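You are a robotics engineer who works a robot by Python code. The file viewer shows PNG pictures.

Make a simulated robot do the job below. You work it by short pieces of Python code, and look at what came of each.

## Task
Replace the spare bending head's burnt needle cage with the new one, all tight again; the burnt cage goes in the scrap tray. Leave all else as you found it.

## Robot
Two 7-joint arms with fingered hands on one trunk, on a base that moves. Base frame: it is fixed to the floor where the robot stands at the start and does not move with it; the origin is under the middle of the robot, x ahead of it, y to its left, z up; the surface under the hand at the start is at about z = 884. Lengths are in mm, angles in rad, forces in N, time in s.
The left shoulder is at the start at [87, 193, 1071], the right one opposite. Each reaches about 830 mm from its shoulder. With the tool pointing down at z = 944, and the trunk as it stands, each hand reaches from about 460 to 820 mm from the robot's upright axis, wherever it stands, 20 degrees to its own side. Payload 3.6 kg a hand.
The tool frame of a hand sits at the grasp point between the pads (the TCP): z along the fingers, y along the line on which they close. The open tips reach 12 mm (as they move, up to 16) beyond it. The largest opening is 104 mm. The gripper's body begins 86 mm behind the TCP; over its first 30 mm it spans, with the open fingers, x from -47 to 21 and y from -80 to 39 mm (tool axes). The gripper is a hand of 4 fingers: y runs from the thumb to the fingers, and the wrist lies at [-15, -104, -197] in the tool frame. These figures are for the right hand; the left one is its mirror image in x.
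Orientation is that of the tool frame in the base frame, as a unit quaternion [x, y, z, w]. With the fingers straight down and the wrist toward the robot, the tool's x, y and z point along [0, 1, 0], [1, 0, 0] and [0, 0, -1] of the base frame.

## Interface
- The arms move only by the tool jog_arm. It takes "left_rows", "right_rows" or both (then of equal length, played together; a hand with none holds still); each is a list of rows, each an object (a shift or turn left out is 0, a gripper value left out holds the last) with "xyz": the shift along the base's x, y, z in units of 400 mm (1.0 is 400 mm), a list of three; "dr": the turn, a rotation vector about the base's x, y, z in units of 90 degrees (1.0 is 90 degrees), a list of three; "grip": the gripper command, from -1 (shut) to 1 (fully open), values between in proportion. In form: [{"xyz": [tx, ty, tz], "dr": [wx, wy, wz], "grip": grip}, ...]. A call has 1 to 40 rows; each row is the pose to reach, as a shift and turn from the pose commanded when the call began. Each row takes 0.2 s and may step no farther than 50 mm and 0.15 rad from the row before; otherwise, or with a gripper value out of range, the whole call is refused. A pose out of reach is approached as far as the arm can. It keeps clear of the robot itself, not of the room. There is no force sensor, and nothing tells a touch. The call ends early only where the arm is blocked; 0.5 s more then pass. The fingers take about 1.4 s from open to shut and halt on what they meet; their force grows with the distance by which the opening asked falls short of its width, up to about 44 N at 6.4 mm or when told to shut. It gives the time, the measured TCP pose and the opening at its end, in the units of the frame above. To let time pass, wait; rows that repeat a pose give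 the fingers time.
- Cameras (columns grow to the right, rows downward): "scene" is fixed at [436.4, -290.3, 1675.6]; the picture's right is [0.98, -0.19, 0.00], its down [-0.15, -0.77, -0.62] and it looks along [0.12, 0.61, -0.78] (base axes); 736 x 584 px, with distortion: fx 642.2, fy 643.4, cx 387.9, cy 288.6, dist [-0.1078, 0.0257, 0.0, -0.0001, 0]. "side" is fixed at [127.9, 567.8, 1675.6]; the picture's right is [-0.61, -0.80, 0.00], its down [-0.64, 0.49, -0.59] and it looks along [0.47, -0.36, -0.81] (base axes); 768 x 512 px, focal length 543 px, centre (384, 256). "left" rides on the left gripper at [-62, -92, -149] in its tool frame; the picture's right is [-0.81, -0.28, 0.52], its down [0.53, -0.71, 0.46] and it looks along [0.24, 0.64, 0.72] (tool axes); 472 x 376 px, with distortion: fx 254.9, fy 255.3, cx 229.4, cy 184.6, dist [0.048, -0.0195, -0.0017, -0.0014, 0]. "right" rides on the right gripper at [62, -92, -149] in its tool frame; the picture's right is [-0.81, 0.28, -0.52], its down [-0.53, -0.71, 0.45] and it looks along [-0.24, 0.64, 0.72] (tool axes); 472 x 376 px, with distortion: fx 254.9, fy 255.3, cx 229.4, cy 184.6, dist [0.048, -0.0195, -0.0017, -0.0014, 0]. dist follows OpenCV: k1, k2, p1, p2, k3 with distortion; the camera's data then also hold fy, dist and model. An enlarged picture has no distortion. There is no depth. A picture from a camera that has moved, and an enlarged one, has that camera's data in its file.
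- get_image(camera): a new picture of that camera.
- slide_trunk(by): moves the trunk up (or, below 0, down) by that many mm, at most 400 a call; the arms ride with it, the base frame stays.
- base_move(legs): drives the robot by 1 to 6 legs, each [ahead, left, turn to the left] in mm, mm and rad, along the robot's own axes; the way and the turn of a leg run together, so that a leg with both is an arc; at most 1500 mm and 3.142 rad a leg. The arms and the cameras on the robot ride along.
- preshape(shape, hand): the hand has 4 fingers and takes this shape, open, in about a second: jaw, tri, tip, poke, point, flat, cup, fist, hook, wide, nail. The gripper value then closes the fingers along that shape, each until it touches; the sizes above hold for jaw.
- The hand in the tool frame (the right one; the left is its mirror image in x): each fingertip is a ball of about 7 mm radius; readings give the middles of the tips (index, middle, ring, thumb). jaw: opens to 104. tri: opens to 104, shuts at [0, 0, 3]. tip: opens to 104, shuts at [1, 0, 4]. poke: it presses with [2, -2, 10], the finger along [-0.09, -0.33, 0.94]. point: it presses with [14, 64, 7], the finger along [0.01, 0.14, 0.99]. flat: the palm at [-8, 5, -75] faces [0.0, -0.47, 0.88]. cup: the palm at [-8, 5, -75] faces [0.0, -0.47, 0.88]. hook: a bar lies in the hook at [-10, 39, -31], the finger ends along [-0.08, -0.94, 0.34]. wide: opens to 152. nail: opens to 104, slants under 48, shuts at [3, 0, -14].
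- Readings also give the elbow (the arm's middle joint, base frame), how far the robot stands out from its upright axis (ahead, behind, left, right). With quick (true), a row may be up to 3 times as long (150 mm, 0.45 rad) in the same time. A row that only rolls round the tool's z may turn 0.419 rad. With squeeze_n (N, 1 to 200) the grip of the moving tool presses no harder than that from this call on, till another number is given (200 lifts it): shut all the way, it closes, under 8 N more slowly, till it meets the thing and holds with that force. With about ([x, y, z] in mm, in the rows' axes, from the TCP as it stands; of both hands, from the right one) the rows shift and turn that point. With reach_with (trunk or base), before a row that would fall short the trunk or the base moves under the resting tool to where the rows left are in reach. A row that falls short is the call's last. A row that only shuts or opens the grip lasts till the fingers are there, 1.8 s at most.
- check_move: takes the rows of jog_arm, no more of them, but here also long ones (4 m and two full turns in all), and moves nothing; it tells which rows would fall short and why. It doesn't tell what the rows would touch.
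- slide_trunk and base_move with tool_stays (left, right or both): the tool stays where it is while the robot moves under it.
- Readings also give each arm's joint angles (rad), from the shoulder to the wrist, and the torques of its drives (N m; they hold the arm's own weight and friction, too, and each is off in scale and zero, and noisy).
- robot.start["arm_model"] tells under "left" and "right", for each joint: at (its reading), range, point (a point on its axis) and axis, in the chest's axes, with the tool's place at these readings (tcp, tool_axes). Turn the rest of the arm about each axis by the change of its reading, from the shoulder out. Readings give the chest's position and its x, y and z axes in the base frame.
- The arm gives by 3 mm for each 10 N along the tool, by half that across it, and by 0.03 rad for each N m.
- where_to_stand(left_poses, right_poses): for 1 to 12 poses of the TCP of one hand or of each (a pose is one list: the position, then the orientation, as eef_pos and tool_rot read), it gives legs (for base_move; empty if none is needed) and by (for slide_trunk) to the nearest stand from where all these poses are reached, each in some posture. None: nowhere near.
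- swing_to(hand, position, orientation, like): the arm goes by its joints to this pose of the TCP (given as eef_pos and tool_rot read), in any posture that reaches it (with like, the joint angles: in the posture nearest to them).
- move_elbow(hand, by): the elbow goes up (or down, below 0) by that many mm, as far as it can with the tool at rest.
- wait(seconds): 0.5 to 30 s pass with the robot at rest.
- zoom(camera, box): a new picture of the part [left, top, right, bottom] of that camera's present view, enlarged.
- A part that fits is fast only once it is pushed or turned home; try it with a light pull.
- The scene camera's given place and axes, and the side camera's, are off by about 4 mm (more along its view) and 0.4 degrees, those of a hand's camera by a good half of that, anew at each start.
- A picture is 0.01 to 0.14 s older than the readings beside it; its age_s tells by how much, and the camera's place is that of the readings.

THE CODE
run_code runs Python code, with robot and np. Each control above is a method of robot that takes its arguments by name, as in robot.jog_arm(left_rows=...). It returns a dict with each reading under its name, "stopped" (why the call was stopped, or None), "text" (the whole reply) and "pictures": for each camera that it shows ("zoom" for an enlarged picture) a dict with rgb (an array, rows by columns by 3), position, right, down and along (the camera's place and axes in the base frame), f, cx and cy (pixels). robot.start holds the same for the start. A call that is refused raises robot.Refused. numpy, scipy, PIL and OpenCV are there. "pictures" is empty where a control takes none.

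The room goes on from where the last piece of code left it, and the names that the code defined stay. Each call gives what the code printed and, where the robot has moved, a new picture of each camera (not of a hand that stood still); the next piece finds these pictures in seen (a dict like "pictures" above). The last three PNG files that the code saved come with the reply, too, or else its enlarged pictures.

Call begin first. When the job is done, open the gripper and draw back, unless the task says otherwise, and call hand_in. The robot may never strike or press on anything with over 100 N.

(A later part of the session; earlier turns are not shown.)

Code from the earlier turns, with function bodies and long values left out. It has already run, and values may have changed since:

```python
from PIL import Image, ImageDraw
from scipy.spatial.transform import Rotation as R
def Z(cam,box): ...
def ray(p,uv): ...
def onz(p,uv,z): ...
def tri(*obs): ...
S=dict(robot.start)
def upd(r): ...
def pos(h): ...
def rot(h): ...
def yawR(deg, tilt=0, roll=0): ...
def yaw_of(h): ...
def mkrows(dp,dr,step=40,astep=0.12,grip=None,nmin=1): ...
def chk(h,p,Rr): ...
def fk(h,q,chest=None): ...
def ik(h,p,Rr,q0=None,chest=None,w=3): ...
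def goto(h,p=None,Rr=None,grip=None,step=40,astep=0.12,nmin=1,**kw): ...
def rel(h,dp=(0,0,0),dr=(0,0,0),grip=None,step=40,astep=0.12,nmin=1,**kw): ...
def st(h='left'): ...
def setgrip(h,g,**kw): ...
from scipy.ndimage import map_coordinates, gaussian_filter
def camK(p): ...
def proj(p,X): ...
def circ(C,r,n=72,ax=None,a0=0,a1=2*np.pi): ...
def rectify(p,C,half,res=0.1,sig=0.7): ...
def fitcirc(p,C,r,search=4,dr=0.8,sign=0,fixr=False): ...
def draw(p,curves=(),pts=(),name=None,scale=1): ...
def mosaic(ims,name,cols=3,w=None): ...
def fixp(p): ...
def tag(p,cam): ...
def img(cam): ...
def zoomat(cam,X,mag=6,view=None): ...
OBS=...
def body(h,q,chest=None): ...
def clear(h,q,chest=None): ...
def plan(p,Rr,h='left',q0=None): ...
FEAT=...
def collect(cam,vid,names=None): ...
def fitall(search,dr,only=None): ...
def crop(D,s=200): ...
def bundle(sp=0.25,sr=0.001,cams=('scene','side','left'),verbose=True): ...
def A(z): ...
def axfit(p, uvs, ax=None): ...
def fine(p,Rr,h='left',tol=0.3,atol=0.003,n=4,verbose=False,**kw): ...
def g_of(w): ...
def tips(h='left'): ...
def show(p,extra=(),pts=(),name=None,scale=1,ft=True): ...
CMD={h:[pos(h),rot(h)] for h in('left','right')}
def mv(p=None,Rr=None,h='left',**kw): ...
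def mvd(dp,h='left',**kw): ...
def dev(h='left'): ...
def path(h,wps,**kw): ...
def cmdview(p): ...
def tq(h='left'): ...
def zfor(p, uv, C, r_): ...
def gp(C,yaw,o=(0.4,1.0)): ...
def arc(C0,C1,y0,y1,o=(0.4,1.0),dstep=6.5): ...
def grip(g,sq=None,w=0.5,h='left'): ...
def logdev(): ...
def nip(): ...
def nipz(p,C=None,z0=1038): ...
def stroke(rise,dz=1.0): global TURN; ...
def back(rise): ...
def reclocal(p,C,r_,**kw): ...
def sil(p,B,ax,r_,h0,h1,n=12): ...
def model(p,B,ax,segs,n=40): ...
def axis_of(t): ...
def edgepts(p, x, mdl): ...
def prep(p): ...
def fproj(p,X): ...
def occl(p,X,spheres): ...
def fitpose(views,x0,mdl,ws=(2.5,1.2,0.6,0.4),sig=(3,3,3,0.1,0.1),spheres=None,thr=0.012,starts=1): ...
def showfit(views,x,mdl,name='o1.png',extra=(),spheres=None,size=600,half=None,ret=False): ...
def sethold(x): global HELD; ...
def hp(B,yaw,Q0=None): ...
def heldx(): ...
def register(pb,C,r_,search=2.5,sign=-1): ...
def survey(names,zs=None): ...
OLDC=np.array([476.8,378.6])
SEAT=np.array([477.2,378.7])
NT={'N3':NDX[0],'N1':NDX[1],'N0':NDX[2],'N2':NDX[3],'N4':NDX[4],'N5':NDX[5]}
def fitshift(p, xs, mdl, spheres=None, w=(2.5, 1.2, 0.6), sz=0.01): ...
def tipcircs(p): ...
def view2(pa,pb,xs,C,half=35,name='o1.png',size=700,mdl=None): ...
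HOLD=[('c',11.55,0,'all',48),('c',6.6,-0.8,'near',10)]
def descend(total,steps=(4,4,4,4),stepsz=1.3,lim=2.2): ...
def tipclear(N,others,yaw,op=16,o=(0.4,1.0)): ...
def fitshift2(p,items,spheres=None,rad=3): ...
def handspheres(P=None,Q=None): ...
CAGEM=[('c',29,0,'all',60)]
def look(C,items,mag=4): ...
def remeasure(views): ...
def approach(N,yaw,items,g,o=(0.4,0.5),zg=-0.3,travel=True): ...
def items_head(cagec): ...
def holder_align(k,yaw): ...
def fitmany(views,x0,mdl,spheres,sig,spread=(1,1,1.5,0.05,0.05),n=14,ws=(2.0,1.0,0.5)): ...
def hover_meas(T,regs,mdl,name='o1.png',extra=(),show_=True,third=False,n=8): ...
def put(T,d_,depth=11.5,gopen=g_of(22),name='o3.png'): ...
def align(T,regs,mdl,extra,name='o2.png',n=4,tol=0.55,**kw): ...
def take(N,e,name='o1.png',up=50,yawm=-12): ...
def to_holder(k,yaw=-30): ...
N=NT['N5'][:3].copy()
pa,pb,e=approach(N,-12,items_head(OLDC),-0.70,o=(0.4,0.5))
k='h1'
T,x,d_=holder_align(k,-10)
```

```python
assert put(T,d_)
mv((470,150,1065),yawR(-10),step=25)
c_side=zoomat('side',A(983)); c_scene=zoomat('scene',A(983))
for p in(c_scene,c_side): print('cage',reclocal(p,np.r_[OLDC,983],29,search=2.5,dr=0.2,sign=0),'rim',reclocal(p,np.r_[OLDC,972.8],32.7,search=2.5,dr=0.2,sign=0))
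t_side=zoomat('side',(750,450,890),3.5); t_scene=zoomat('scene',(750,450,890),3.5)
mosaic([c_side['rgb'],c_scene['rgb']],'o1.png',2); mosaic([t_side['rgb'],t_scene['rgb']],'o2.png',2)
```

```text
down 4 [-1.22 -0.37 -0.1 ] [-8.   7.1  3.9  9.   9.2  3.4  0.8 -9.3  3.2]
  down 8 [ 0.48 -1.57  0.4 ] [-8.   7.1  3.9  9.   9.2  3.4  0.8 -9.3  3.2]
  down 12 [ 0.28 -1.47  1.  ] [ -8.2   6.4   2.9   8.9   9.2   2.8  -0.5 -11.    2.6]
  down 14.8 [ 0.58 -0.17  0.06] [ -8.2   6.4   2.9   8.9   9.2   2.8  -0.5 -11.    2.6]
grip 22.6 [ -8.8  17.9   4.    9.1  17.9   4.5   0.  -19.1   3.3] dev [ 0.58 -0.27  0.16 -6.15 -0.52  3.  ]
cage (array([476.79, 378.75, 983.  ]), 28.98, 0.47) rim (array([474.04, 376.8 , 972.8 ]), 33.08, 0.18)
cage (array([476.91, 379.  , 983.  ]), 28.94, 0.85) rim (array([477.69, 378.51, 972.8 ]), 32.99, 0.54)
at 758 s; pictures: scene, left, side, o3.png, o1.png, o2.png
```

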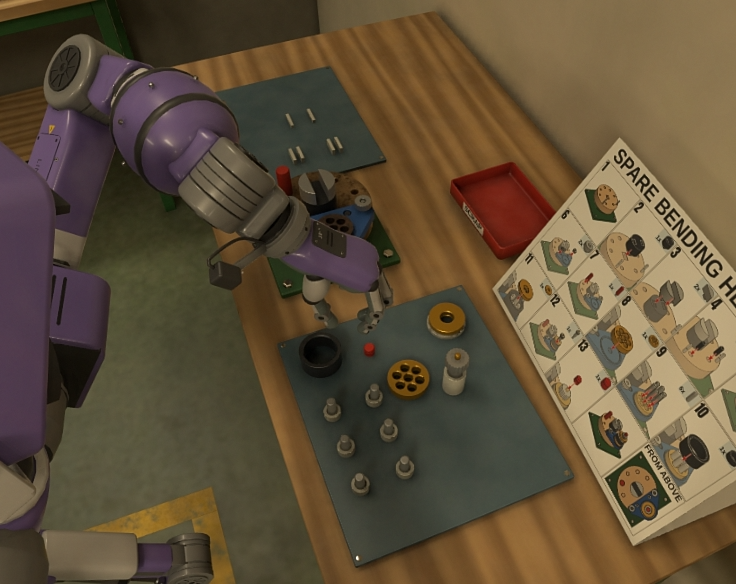

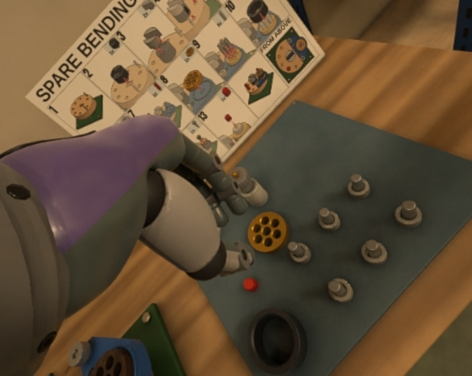

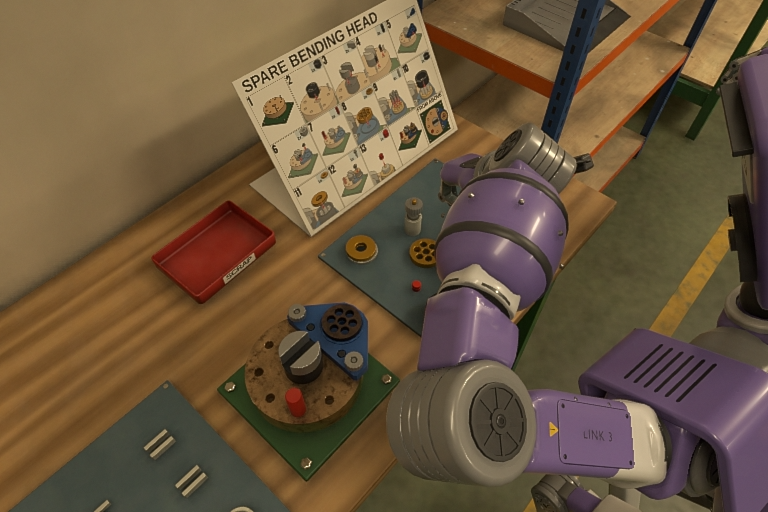

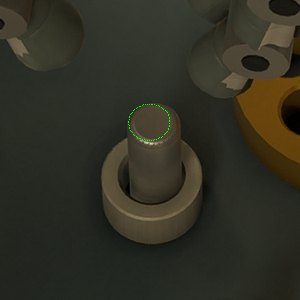

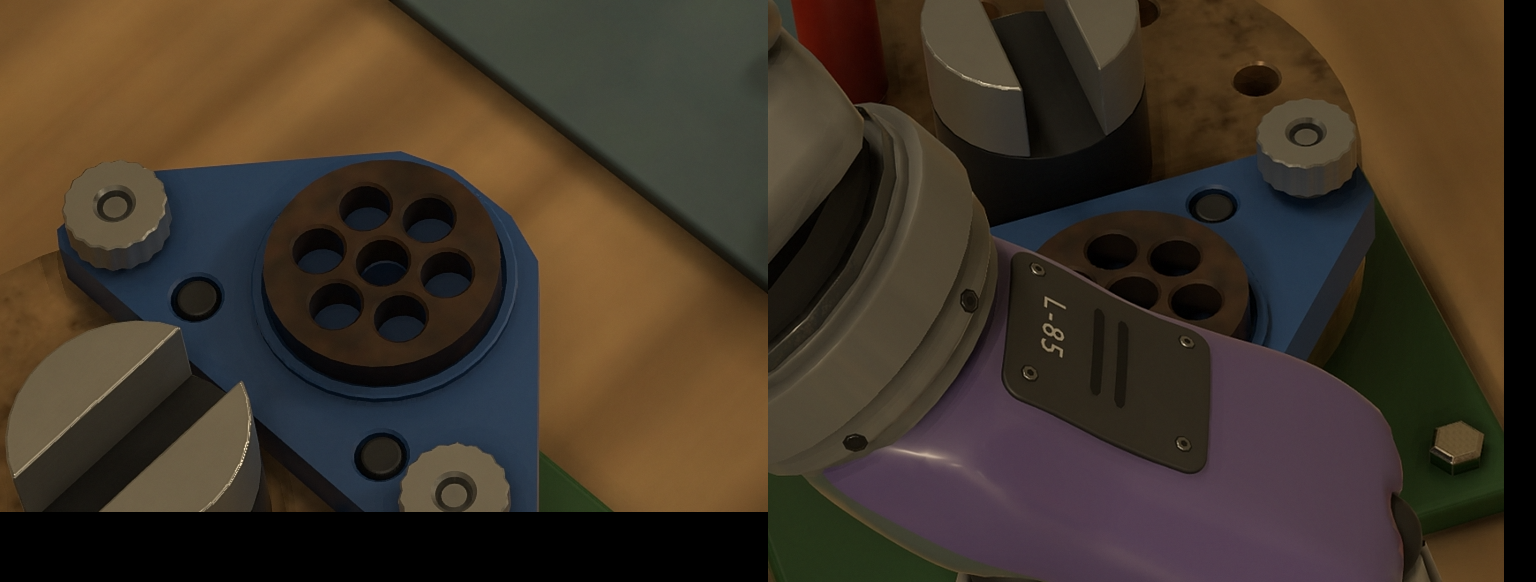

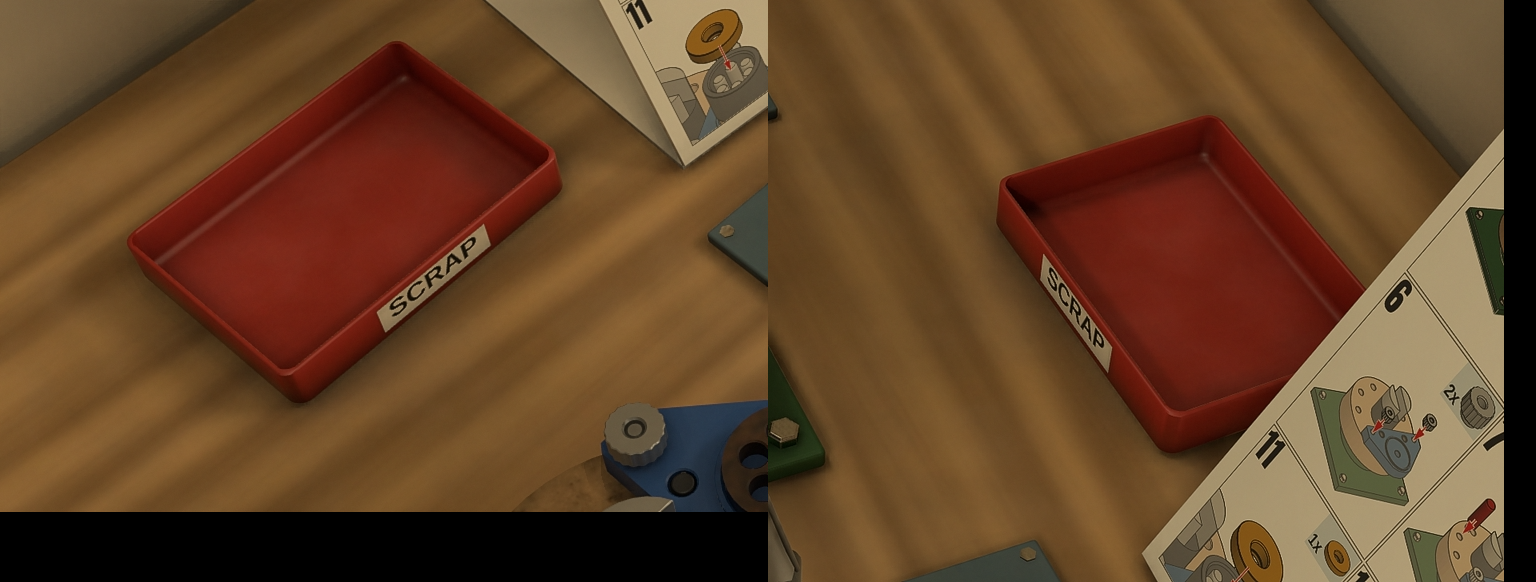

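```python
TC=[tri((t_side,u),(t_scene,v))[0] for u,v in(((288,372),(237,181)),((133,241),(443,119)),((551,153),(407,413)))]
print(TC,onz(t_side,(395,45),TC[0][2]),'floor',tri((t_side,(160,262)),(t_scene,(438,155))))
tc=(TC[1]+TC[2])/2; print(tc)
def chk2(p,Q):
    P0,Q0=CMD['left']
    return robot.check_move(left_rows=[{'xyz':list(map(float,(np.array(p)-P0)/400)),'dr':list(map(float,(Q*Q0.inv()).as_rotvec()/(np.pi/2)))}])['text'].split('\n')[0]
for p,y in(((765,440,900),20),((765,440,900),35),((765,430,900),50)):
    print(p,y,plan(p,yawR(y)),chk2(p,yawR(y)))
    r=robot.where_to_stand(left_poses=[list(map(float,np.r_[p,yawR(y).as_quat()])),list(map(float,np.r_[p[0],p[1],1000,yawR(y).as_quat()]))]); print(r['text'][:300])
print(S['chest position'],S['stands out'])
```

```text
[array([701.16, 521.75, 909.48]), array([819.74, 548.73, 908.55]), array([739.59, 353.45, 909.97])] [857.24 382.08 909.48] floor (array([817.69, 542.85, 888.6 ]), [0.83, 0.83])
[779.67 451.09 909.26]
(765, 440, 900) 20 {'err': np.float64(16.5), 'margin': np.float64(0.0), 'clear': (np.float64(5.5), 'roller', 2)} left hand would fall short: row 1 (row 1: joint 2 at its end (1 is at the shoulder); short by 26.0 mm and 0.035 rad; no clear posture reaches the last pose from here; it does with the base 100.0 mm ahead and 0.0 to the left; it does with the tool turned by [0.471, -0.227, 0.0] rad about the base axes; with reach_with the robot looks for a place from which the rows are in reach)
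legs: [[150.0, 75.0, 0.0]]
by: 0.0
(765, 440, 900) 35 {'err': np.float64(19.1), 'margin': np.float64(0.0), 'clear': (np.float64(5.3), 'roller', 2)} left hand would fall short: row 1 (row 1: joint 2 at its end (1 is at the shoulder); short by 33.0 mm and 0.052 rad; no clear posture reaches the last pose from here; it does with the base 100.0 mm ahead and 0.0 to the left; it does with the tool turned by [0.297, -0.436, 0.0] rad about the base axes; with reach_with the robot looks for a place from which the rows are in reach)
legs: [[150.0, 75.0, 0.0]]
by: 0.0
(765, 430, 900) 50 {'err': np.float64(28.3), 'margin': np.float64(0.0), 'clear': (np.float64(5.2), 'roller', 2)} left hand would fall short: row 1 (row 1: joint 2 at its end (1 is at the shoulder); short by 45.0 mm and 0.105 rad; no clear posture reaches the last pose from here; it does with the base 100.0 mm ahead and 0.0 to the left; it does with the tool turned by [0.401, -0.332, 0.0] rad about the base axes; with reach_with the robot looks for a place from which the rows are in reach)
legs: [[150.0, 75.0, 0.0]]
by: 0.0
[69.6, -0.6, 1081.5] [527.0, 284.0, 497.0, 571.0]
at 758 s; pictures: scene, side
```

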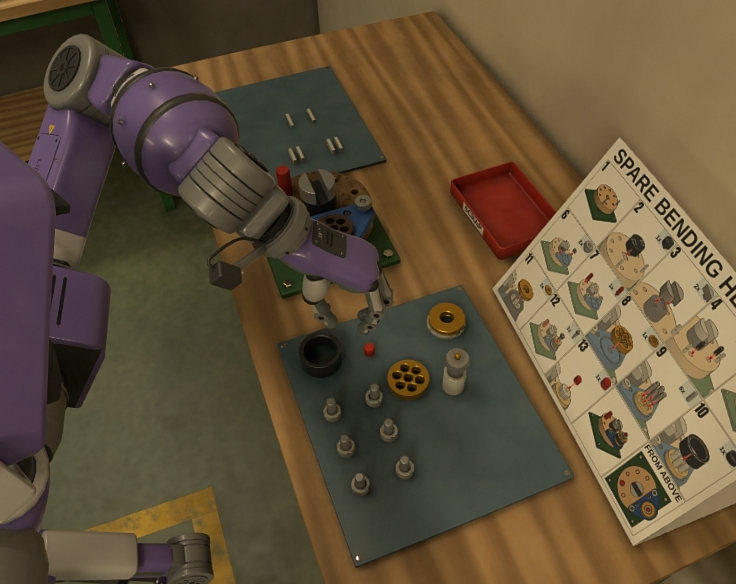

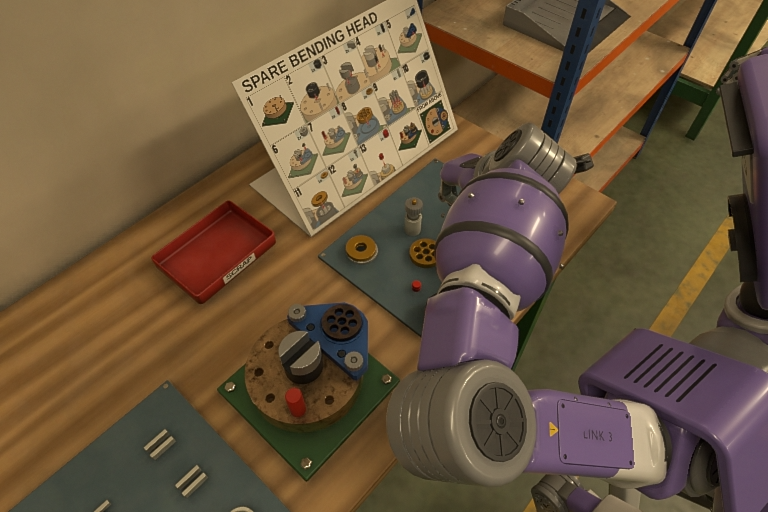

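```python
OBS['roller']=[477,378,33,984]; OBS['jaws']=[464,456,28,1009]
cp=np.array(S['chest position']); ca=np.array(S['chest axes']).T
for sh_ in((60,60),(80,0),(80,80),(100,75),(60,150),(120,40)):
    out=[]
    for y in(13,30):
        ch=(cp+[sh_[0],sh_[1],0],ca)
        q,e_,m=ik('left',np.array([772,448,900.]),yawR(y),[0.2,2.2,0.5,1.0,1.7,-1.0,0.3],chest=ch)
        out.append((y,round(float(e_),1),round(float(m),2),clear('left',q,ch)))
    print(sh_,out)
v=img('scene'); print('wheel',onz(v,(210,560),150),onz(v,(210,560),250),'torso',onz(v,(104,300),900),onz(v,(104,300),1100))
v=img('side'); print(onz(v,(580,385),900),onz(v,(580,385),1100),onz(v,(535,490),200))
print('corner',tri((img('scene'),(106,283)),(v,(580,383))))
```

```text
(60, 60) [(13, 0.0, 0.21, (np.float64(31.1), 'jaws', 3)), (30, 0.1, 0.17, (np.float64(33.2), 'jaws', 3))]
(80, 0) [(13, 0.0, 0.3, (np.float64(33.9), 'jaws', 3)), (30, 0.0, 0.27, (np.float64(39.4), 'jaws', 2))]
(80, 80) [(13, 0.0, 0.27, (np.float64(37.1), 'jaws', 3)), (30, 0.0, 0.22, (np.float64(37.7), 'jaws', 3))]
(100, 75) [(13, 0.0, 0.33, (np.float64(41.3), 'jaws', 3)), (30, 0.0, 0.29, (np.float64(42.1), 'jaws', 3))]
(60, 150) [(13, 0.1, 0.15, (np.float64(35.2), 'jaws', 3)), (30, 0.1, 0.09, (np.float64(32.2), 'jaws', 2))]
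(120, 40) [(13, 0.0, 0.41, (np.float64(42.8), 'jaws', 3)), (30, 0.0, 0.37, (np.float64(45.0), 'jaws', 3))]
wheel [100.85 191.08 150.  ] [122.6  159.82 250.  ] torso [111.17 377.   900.  ] [ 194.21  205.69 1100.  ]
[208.96 133.76 900.  ] [ 187.51  245.92 1100.  ] [165.26  53.88 200.  ]
corner (array([ 190.41,  239.11, 1090.96]), [0.35, 0.35])
at 758 s; pictures: none, as the robot has not moved
```

```python
OLDC=np.array([476.85,378.9]); N=np.r_[OLDC,983]
CAGE_ITEMS=lambda c,a0: [(np.r_[c,983,0,0],CAGEM)]+[(np.r_[c+16*np.array([np.cos(a),np.sin(a)]),983,0,0],[('c',7.0,0,'far',10),('c',6.3,-0.7,'near',10)]) for a in np.radians(a0+60*np.arange(6))]
items=CAGE_ITEMS(OLDC,-19.6)
grip(g_of(72),8)
o_=(0.3,1.5)
path('left',[gp(np.r_[OLDC,1065],8,o_)+(25,),gp(N+[0,0,30],8,o_)+(10,)]); mv(*gp(N+[0,0,16],8,o_),step=3)
pa,pb,e=look(N,items,3)
mv(*gp(N+[0,0,6]-e,8,o_),step=2); mv(*gp(N+[0,0,1.2]-e,8,o_),step=1.5); print(dev(),tips()[[0,1,3]].ravel())
pa,pb,e2=look(N,items,3)
view2(pa,pb,[np.r_[N,0,0]],N,half=62,mdl=CAGEM)
```

```text
grip 70.8 [ -9.   41.9   3.5   9.1  42.7   4.    0.3 -43.6   3.4] dev [-0.6   0.8  -0.3  -3.86  4.6   0.38]
hand off its command by [-0.75 -0.2 ] 0.284 173 dev [-0.41  0.01  0.  ]
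[-1.56 -0.49 -0.2  -6.95 -1.9   0.47] [ -9.   41.9   3.5   9.1  42.7   4.    0.3 -43.6   3.4]
hand off its command by [-1.25  0.2 ] 0.276 163 dev [-1.66 -0.49 -0.1 ]
at 768 s; pictures: scene, left, side, o1.png
```

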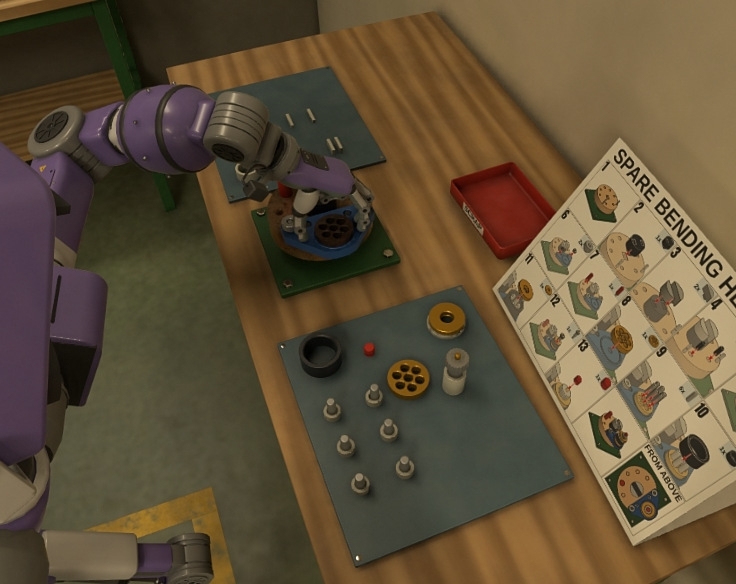

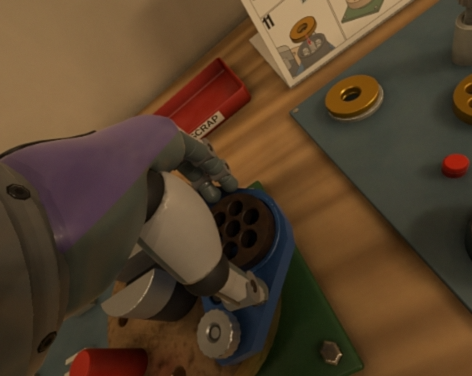

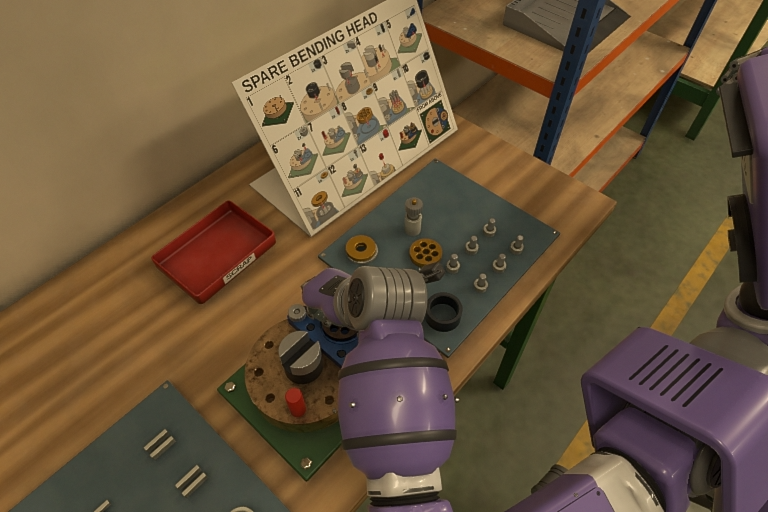

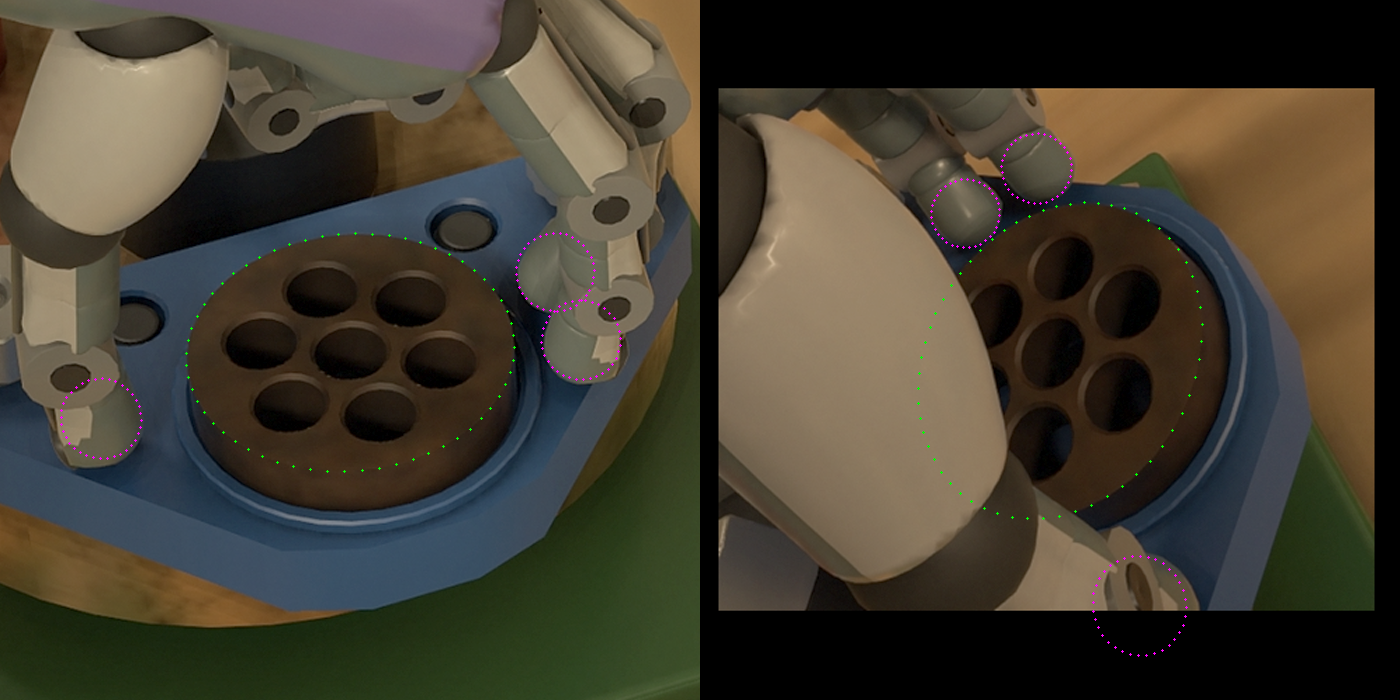

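```python
mvd((0.3,-0.3,-0.3))
grip(-1,10,w=0.7)
mvd((0,0,6),step=1.5); print(dev(),tips()[[0,1,3]].ravel())
p1_=zoomat('scene',N)
mvd((0,0,40),step=6); print(dev(),tips()[[0,1,3]].ravel())
p2_=zoomat('scene',N+[0,0,20])
mosaic([p1_['rgb'],p2_['rgb']],'o1.png',2)
```

```text
grip 51.6 [ -9.3  33.2   3.7   8.4  34.7   4.1   0.6 -33.    3.3] dev [ 1.74 -0.09  0.4  -6.76 -4.73 -0.84]
[-0.26  0.31 -0.8  -8.46 -0.59 -2.35] [ -9.3  33.2   3.7   9.2  33.    4.2   0.  -34.3   2.6]
[ 0.54 -0.89  0.2  -6.95 -1.9   0.47] [ -9.3  33.2   3.7   9.2  33.    4.2   0.  -34.3   2.6]
at 774 s; pictures: scene, left, side, o1.png
```

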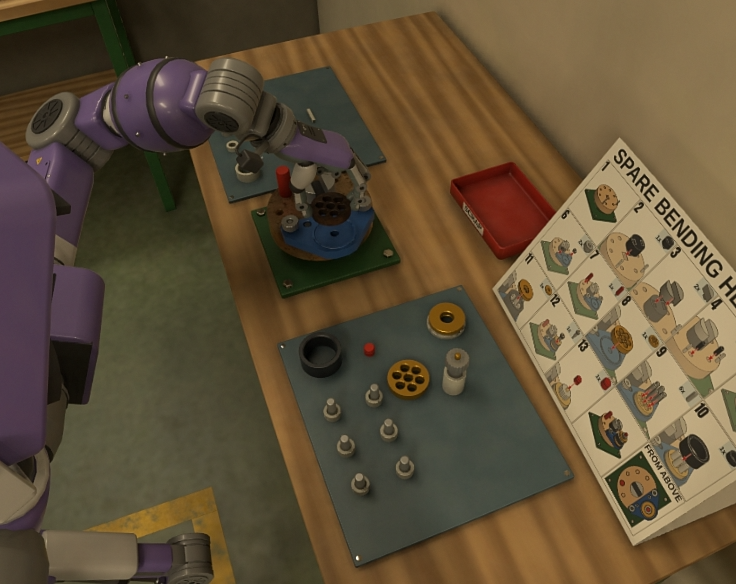

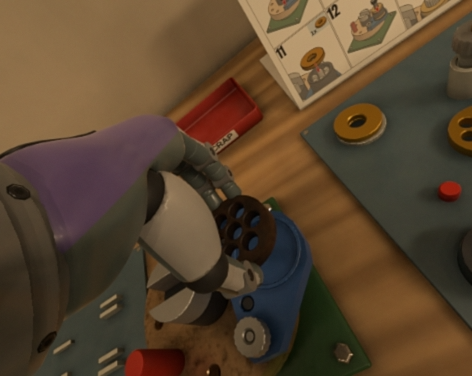

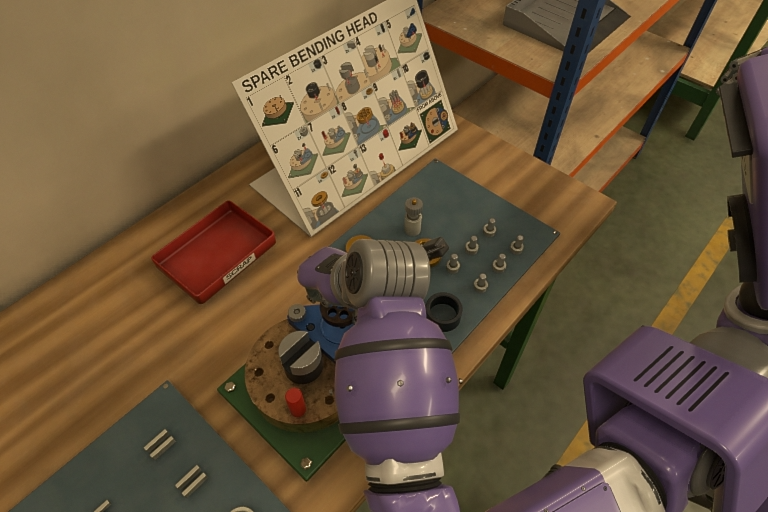

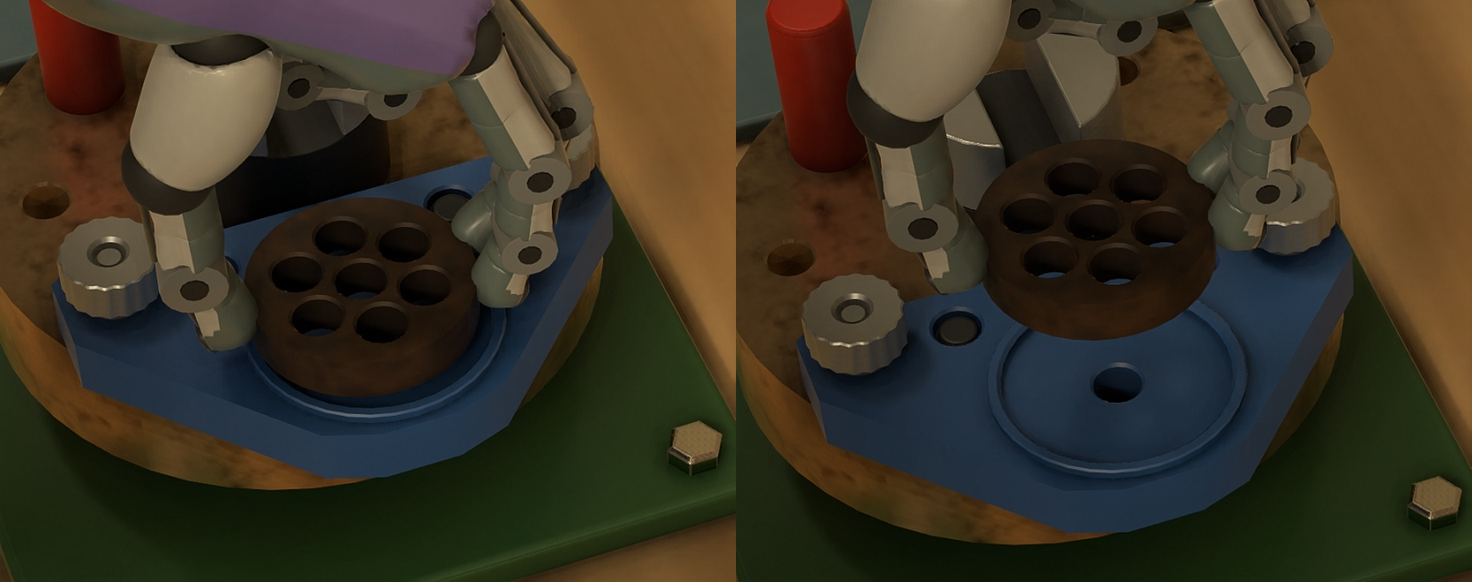

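```python
mvd((0,0,45),step=12)
def drive(legs):
    b0=np.array(S['robot x, y, heading']); r=upd(robot.base_move(legs=legs)); b1=np.array(S['robot x, y, heading'])
    Rz=R.from_euler('z',b1[2]-b0[2])
    for h in('left','right'):
        CMD[h]=[Rz.apply(CMD[h][0]-[b0[0],b0[1],0])+[b1[0],b1[1],0],Rz*CMD[h][1]]
    print('base',b0,'->',b1,'dev',dev(),r['stopped'])
drive([[100,0,0]]); st(); print(S['chest position'])
TP=np.array([777,450.])
print(chk2(np.r_[TP,901],yawR(25)),plan(np.r_[TP,901],yawR(25)))
```

```text
base [-1.3 -1.9 -0. ] -> [97.4  2.7 -0. ] dev [ 1.86 -4.32 -1.3  -7.35  3.74  0.16] None
left t 776.5 pos [ 577.4  378.1 1073.6] yaw 8.0 zax [-0.004, -0.007, -1.0] w 51.3 q [ 0.14  1.78  1.    1.9   1.56 -1.48  0.63]
[169.7, -0.0, 1081.9]
every row is in reach {'err': np.float64(0.0), 'margin': np.float64(0.33), 'clear': (np.float64(41.8), 'jaws', 3)}
at 776 s; pictures: scene, right, left, side
```

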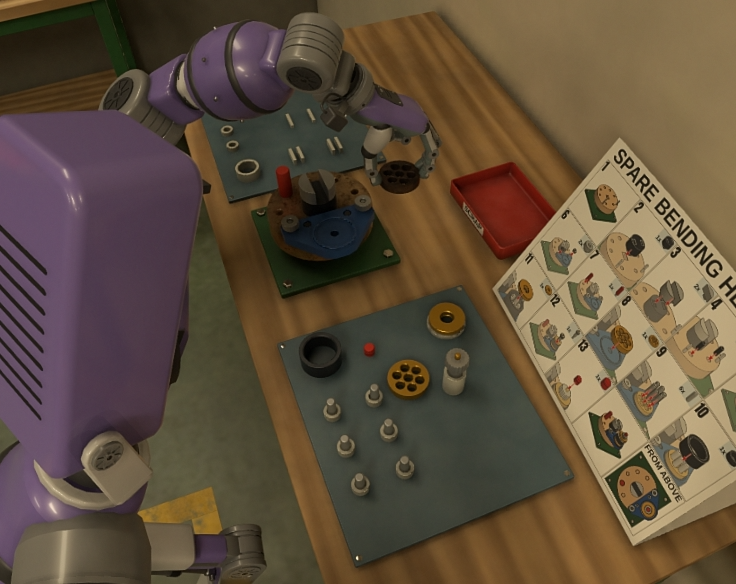

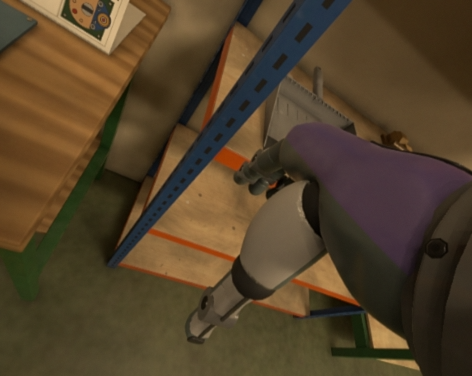

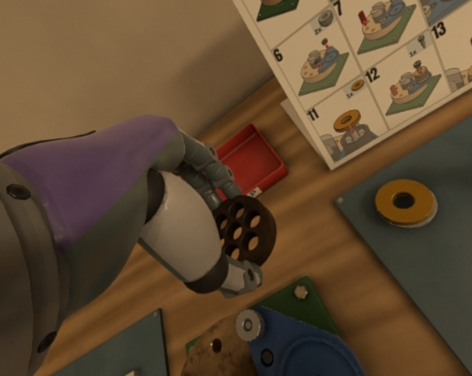

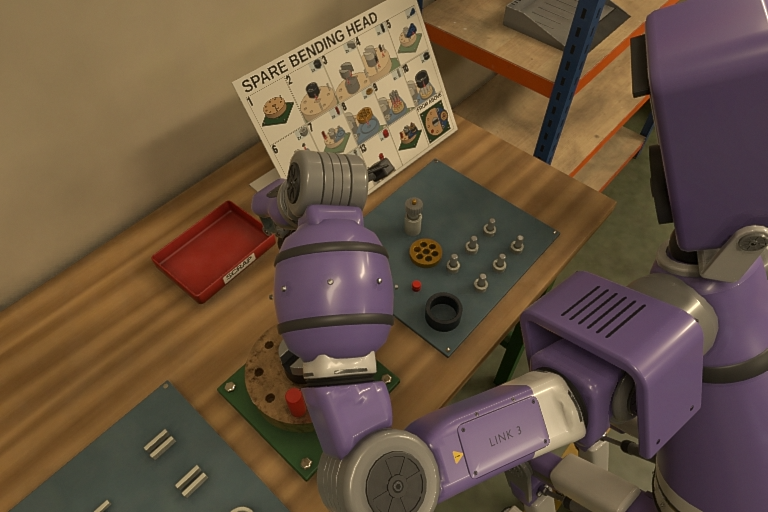

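```python
CMD['left'][0]=CMD['left'][0]+[1.5,-4,0]
TP=np.array([779,451.])
path('left',[gp(np.r_[700,450,1075],15)+(20,),gp(np.r_[TP,1020],15)+(15,),gp(np.r_[TP,945],15)+(12,)]); st(); print(dev(),clear('left',S['left_joint angles']))
mv(*gp(np.r_[TP,928],15),step=4); print(dev(),clear('left',S['left_joint angles']))
p1_=zoomat('scene',np.r_[TP,915],4); p2_=zoomat('left',np.r_[TP,905],1.5)
mosaic([show(p1_,[circ(np.r_[TP,927],29),circ(np.r_[TP,888],29)]),draw(p2_,[circ(np.r_[TP,888],29)],scale=1.5)],'o1.png',2)
```

```text
left t 781.4 pos [777.5 450.6 944.5] yaw 14.8 zax [-0.002, -0.003, -1.0] w 51.2 q [-0.51  2.25  0.93  1.02  1.74 -0.89  0.37]
[-0.64  0.25 -0.5  -3.17  2.44 -3.61] (np.float64(67.8), 'jaws', 2)
[-0.24  0.05 -1.3  -3.17  2.44 -3.61] (np.float64(57.9), 'jaws', 3)
at 783 s; pictures: scene, left, side, o1.png
```

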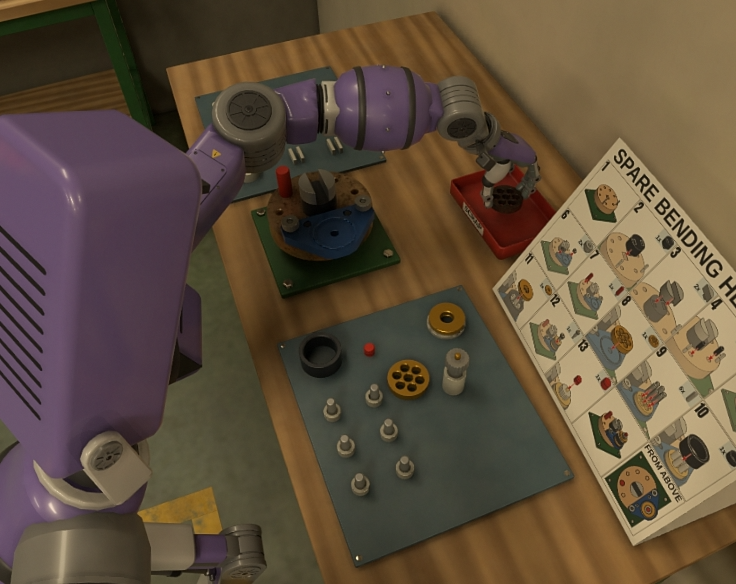

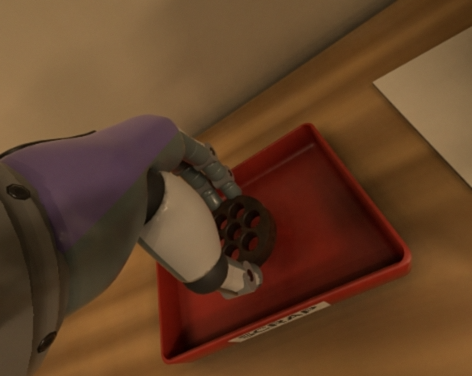

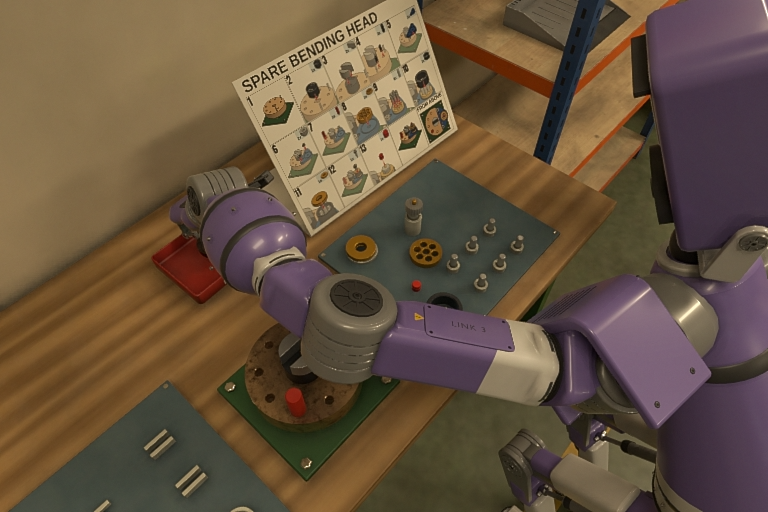

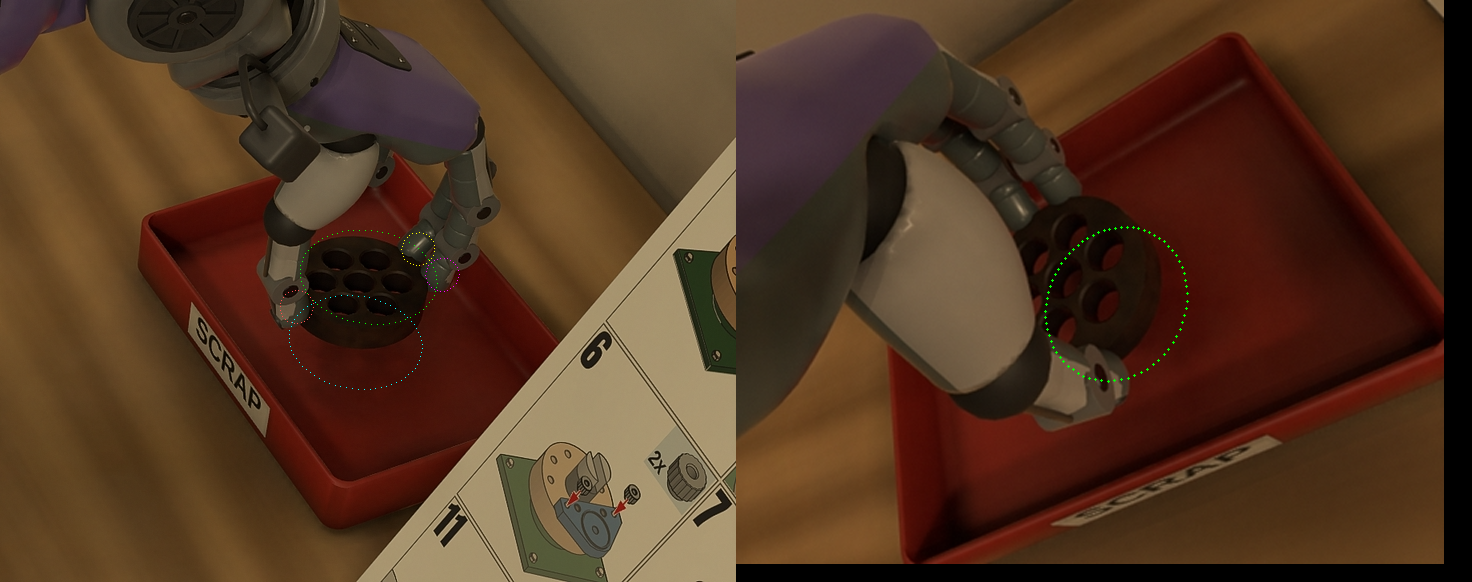

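```python
mv(*gp(np.r_[TP,906],15),step=3); print(dev())
for z in(903,901):
    mv(*gp(np.r_[TP,z],15),step=1.5); print(z,dev(),tips()[[0,1,3]].ravel(),clear('left',S['left_joint angles']))
    if dev()[2]>1.5: break
grip(g_of(63))
mvd((0,0,25),step=5); mvd((0,0,60),step=15)
p1_=zoomat('scene',np.r_[TP,915],4)
path('left',[gp(np.r_[700,440,1060],10)+(20,),gp(np.r_[570,400,1085],0)+(25,)])
drive([[-100,0,0]]); st()
Image.fromarray(p1_['rgb']).save('o1.png')
```

```text
[-1.24 -0.25 -1.4  -3.17  2.44 -3.61]
903 [-2.34  1.05 -2.6  -3.17  2.44 -3.61] [ -9.3  33.2   3.7   9.2  33.    4.2  -0.1 -34.3   3.3] (np.float64(42.3), 'jaws', 3)
901 [-1.04  0.25 -1.3  -3.17  2.44 -3.61] [ -9.3  33.2   3.7   9.2  33.    4.2  -0.1 -34.3   3.3] (np.float64(41.4), 'jaws', 3)
grip 62.3 [ -9.1  38.7   4.1   9.6  38.    4.   -0.1 -38.8   2.7] dev [-1.04  0.15 -1.3  -3.17  2.44 -3.61]
base [97.8  2.7 -0. ] -> [-3.5 -2.8 -0. ] dev [-1.1   6.87 -0.8  -2.83  2.83 -1.83] None
left t 795.4 pos [ 467.   400.5 1084.2] yaw -0.2 zax [-0.003, -0.003, -1.0] w 62.3 q [ 0.17  1.72  1.01  1.82  1.63 -1.49  0.39]
at 795 s; pictures: scene, right, left, side, o1.png
```

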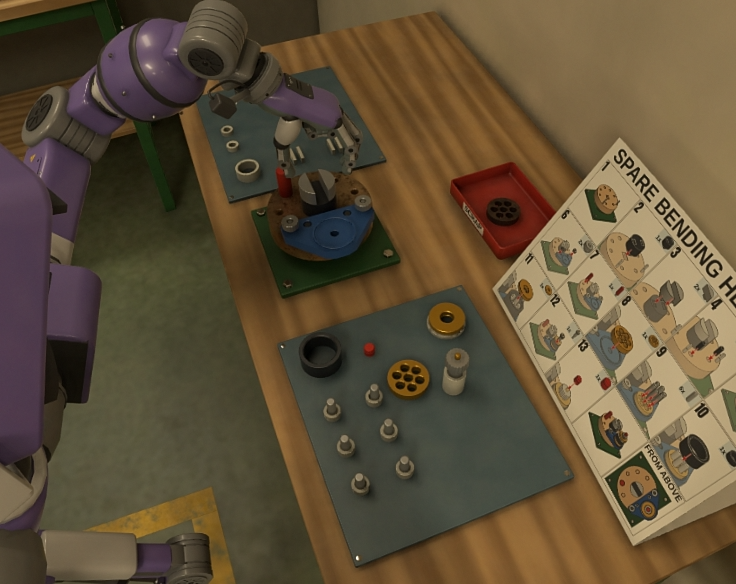

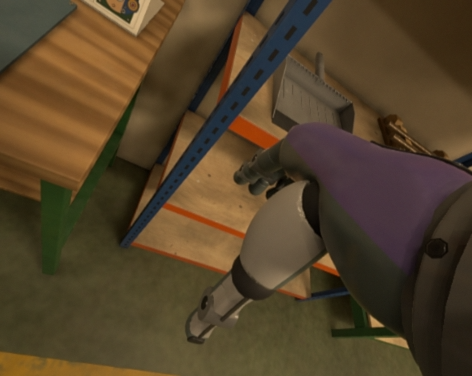

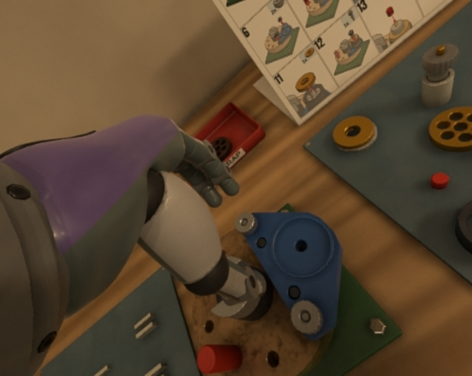

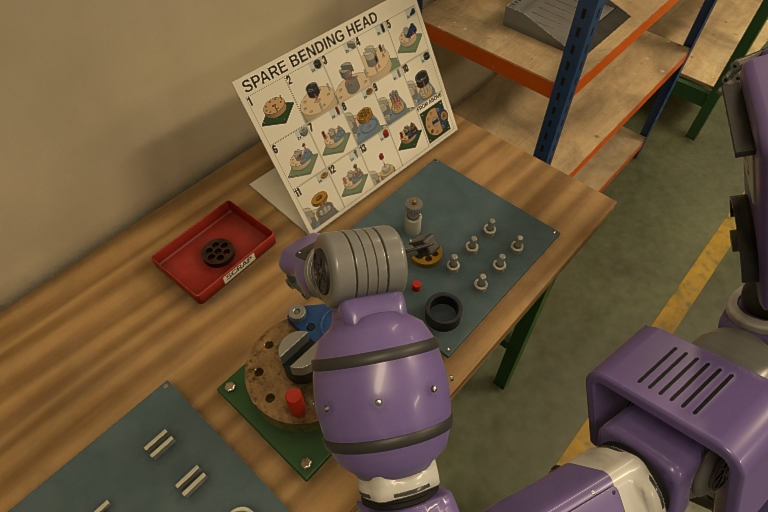

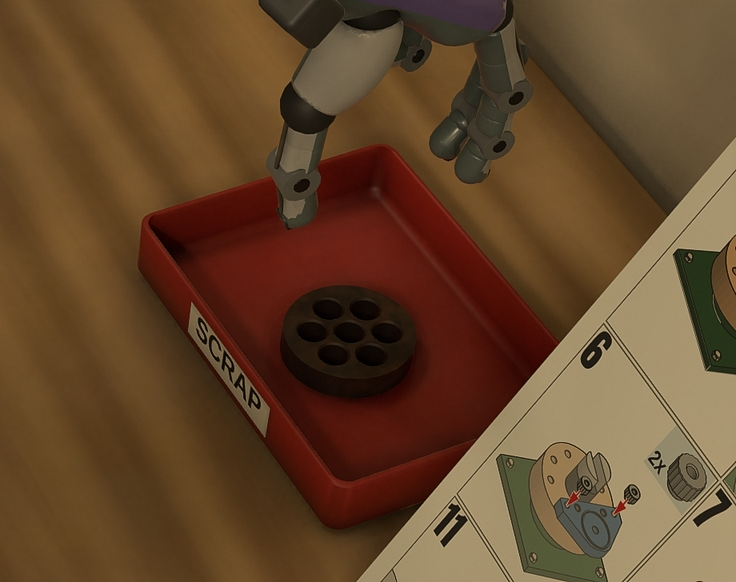

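```python
def resync(n=12):
    ds=[];rs=[]
    for i in range(n):
        mvd([(2,0,0),(0,2,0),(0,0,2),(-2,0,0),(0,-2,0),(0,0,-2)][i%6]); P,Q=CMD['left']
        ds.append(pos('left')-P); rs.append((Q.inv()*rot('left')).as_rotvec())
    d=np.mean(ds,0); r_=np.mean(rs,0); print('resync',d,r_*1000,np.std(ds,0))
    CMD['left']=[CMD['left'][0]+d,CMD['left'][1]*R.from_rotvec(r_)]
resync(18)
s_scene=zoomat('scene',A(972)); s_left=cmdview(zoomat('left',A(972),4))
mv((500,230,1060),yawR(10),step=25)
s_side=zoomat('side',A(972))
SEATM=[('c',6.1,-0.7,'near',14),('c',6.8,0,'far',14),('c',32.9,1.6,'far',30),('c',30.2,1.6,'near',30)]
for p in(s_scene,s_side,s_left): print(p['cam'],reclocal(p,np.r_[SEAT,970.5],6.3,search=2.5,dr=0.6,sign=1),reclocal(p,np.r_[SEAT,972.8],32.7,search=2.5,dr=0.4,sign=0),reclocal(p,np.r_[SEAT,972.8],30.5,search=2.5,dr=0.6,sign=0))
mosaic([draw(p,[circ(np.r_[SEAT,971],6.3),circ(np.r_[SEAT,972.8],32.7)],scale=2)[200:900,400:1100] for p in(s_scene,s_side)]+[draw(s_left,[circ(np.r_[SEAT,971],6.3),circ(np.r_[SEAT,972.8],32.7)],scale=2)[26:726,120:820]],'o1.png',3)
```

```text
resync [-1.2   6.85 -0.96] [ 4.24 -4.25  1.36] [0.87 0.56 0.47]
scene (array([477.29, 378.46, 970.5 ]), 6.13, 0.93) (array([477.37, 379.32, 972.8 ]), 32.92, 0.72) (array([478.01, 377.27, 972.8 ]), 30.86, 0.36)
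side (array([477.15, 378.78, 970.5 ]), 6.17, 0.92) (array([477.47, 378.49, 972.8 ]), 32.83, 0.72) (array([475.91, 379.71, 972.8 ]), 31.03, 0.37)
left (array([478.31, 377.68, 970.5 ]), 6.12, 0.88) (array([478.59, 377.64, 972.8 ]), 32.8, 0.76) (array([478.97, 377.96, 972.8 ]), 30.4, 0.93)
at 807 s; pictures: scene, left, side
```

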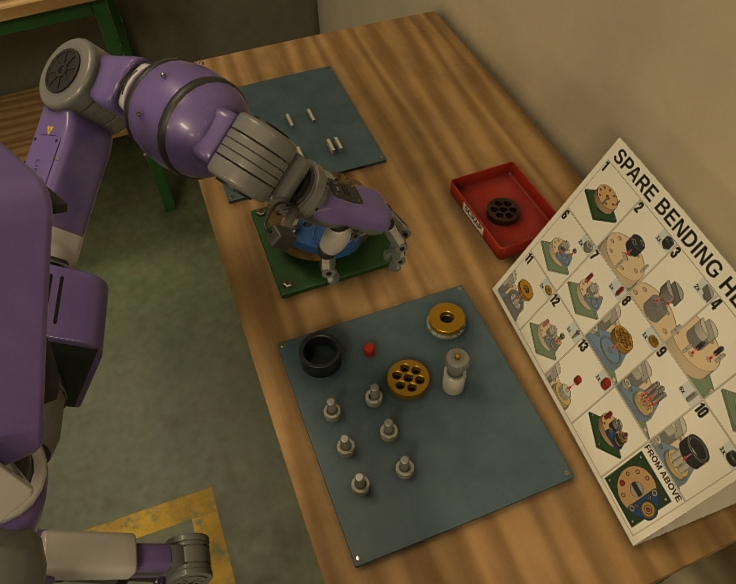

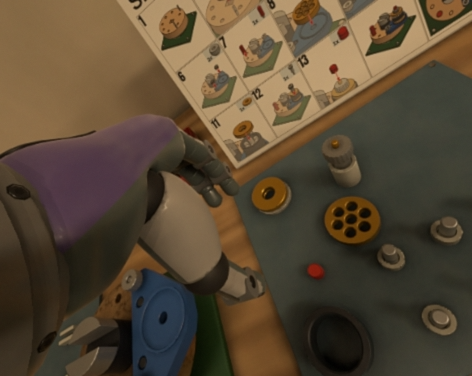

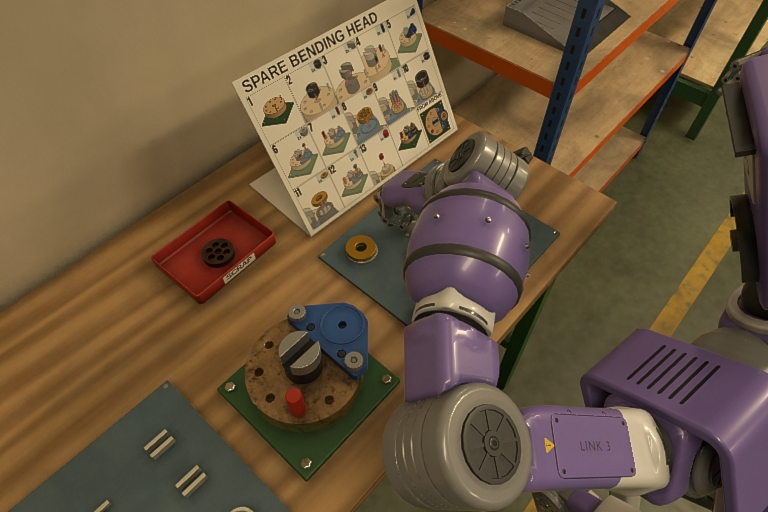

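```python
SEAT=np.array([477.25,378.6])
mv((480,250,1060),yawR(-10),step=25)
C=FEAT['cage'][0]; pc=zoomat('scene',C)
f=fitcirc(pc,C,29.0,search=4,dr=0.2,sign=-1); print(f['C'],f['r']); NC=f['C'][:2]
def holes_angle(p,c,z):
    prep(p); best=[]
    gy,gx=np.gradient(p['_im'].mean(-1))
    for a0 in np.arange(-30,30,0.25):
        s_=0
        for a in np.radians(a0+60*np.arange(6)):
            X,T_=edgepts(p,np.r_[c+16*np.array([np.cos(a),np.sin(a)]),z,0,0],[('c',7.0,0,'far',10),('c',6.3,-0.7,'near',10)])
            u,_=fproj(p,X);u2,_=fproj(p,X+0.1*T_);t=u2-u;t/=np.linalg.norm(t,axis=1)[:,None]
            s_+=np.sqrt(np.abs(-map_coordinates(gx,u.T[::-1],order=1)*t[:,1]+map_coordinates(gy,u.T[::-1],order=1)*t[:,0])).mean()
        best.append((s_/6,a0))
    return max(best)[::-1]
a_new=holes_angle(pc,NC,900); print(a_new)
draw(pc,[circ(np.r_[NC+16*np.array([np.cos(a),np.sin(a)]),900],7) for a in np.radians(a_new[0]+60*np.arange(6))],name='o1.png')
OBS['tube']=[604,137,16,962]
for y in(57,-95,-100):
    print(y,plan(np.r_[NC,901],yawR(y)),ik('left',np.r_[NC,901],yawR(y))[0],chk2(np.r_[NC,901],yawR(y)))
```

```text
[544.11 155.67 899.96] 28.96196247939559
(np.float64(-24.5), np.float64(0.3814525342983434))
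57 {'err': np.float64(0.3), 'margin': np.float64(0.0), 'clear': (np.float64(24.6), 'tube', 12)} [-0.74  2.57  1.36  1.85  1.23 -1.84  2.2 ] every row is in reach
-95 {'err': np.float64(0.0), 'margin': np.float64(0.24), 'clear': (np.float64(9.1), 'tube', 12)} [-0.75  2.33  1.31  1.45  2.33 -1.2  -1.19] every row is in reach
-100 {'err': np.float64(0.0), 'margin': np.float64(0.21), 'clear': (np.float64(9.7), 'tube', 12)} [-0.77  2.36  1.33  1.4   2.34 -1.27 -1.27] every row is in reach
at 808 s; pictures: scene, left, side, o1.png
```

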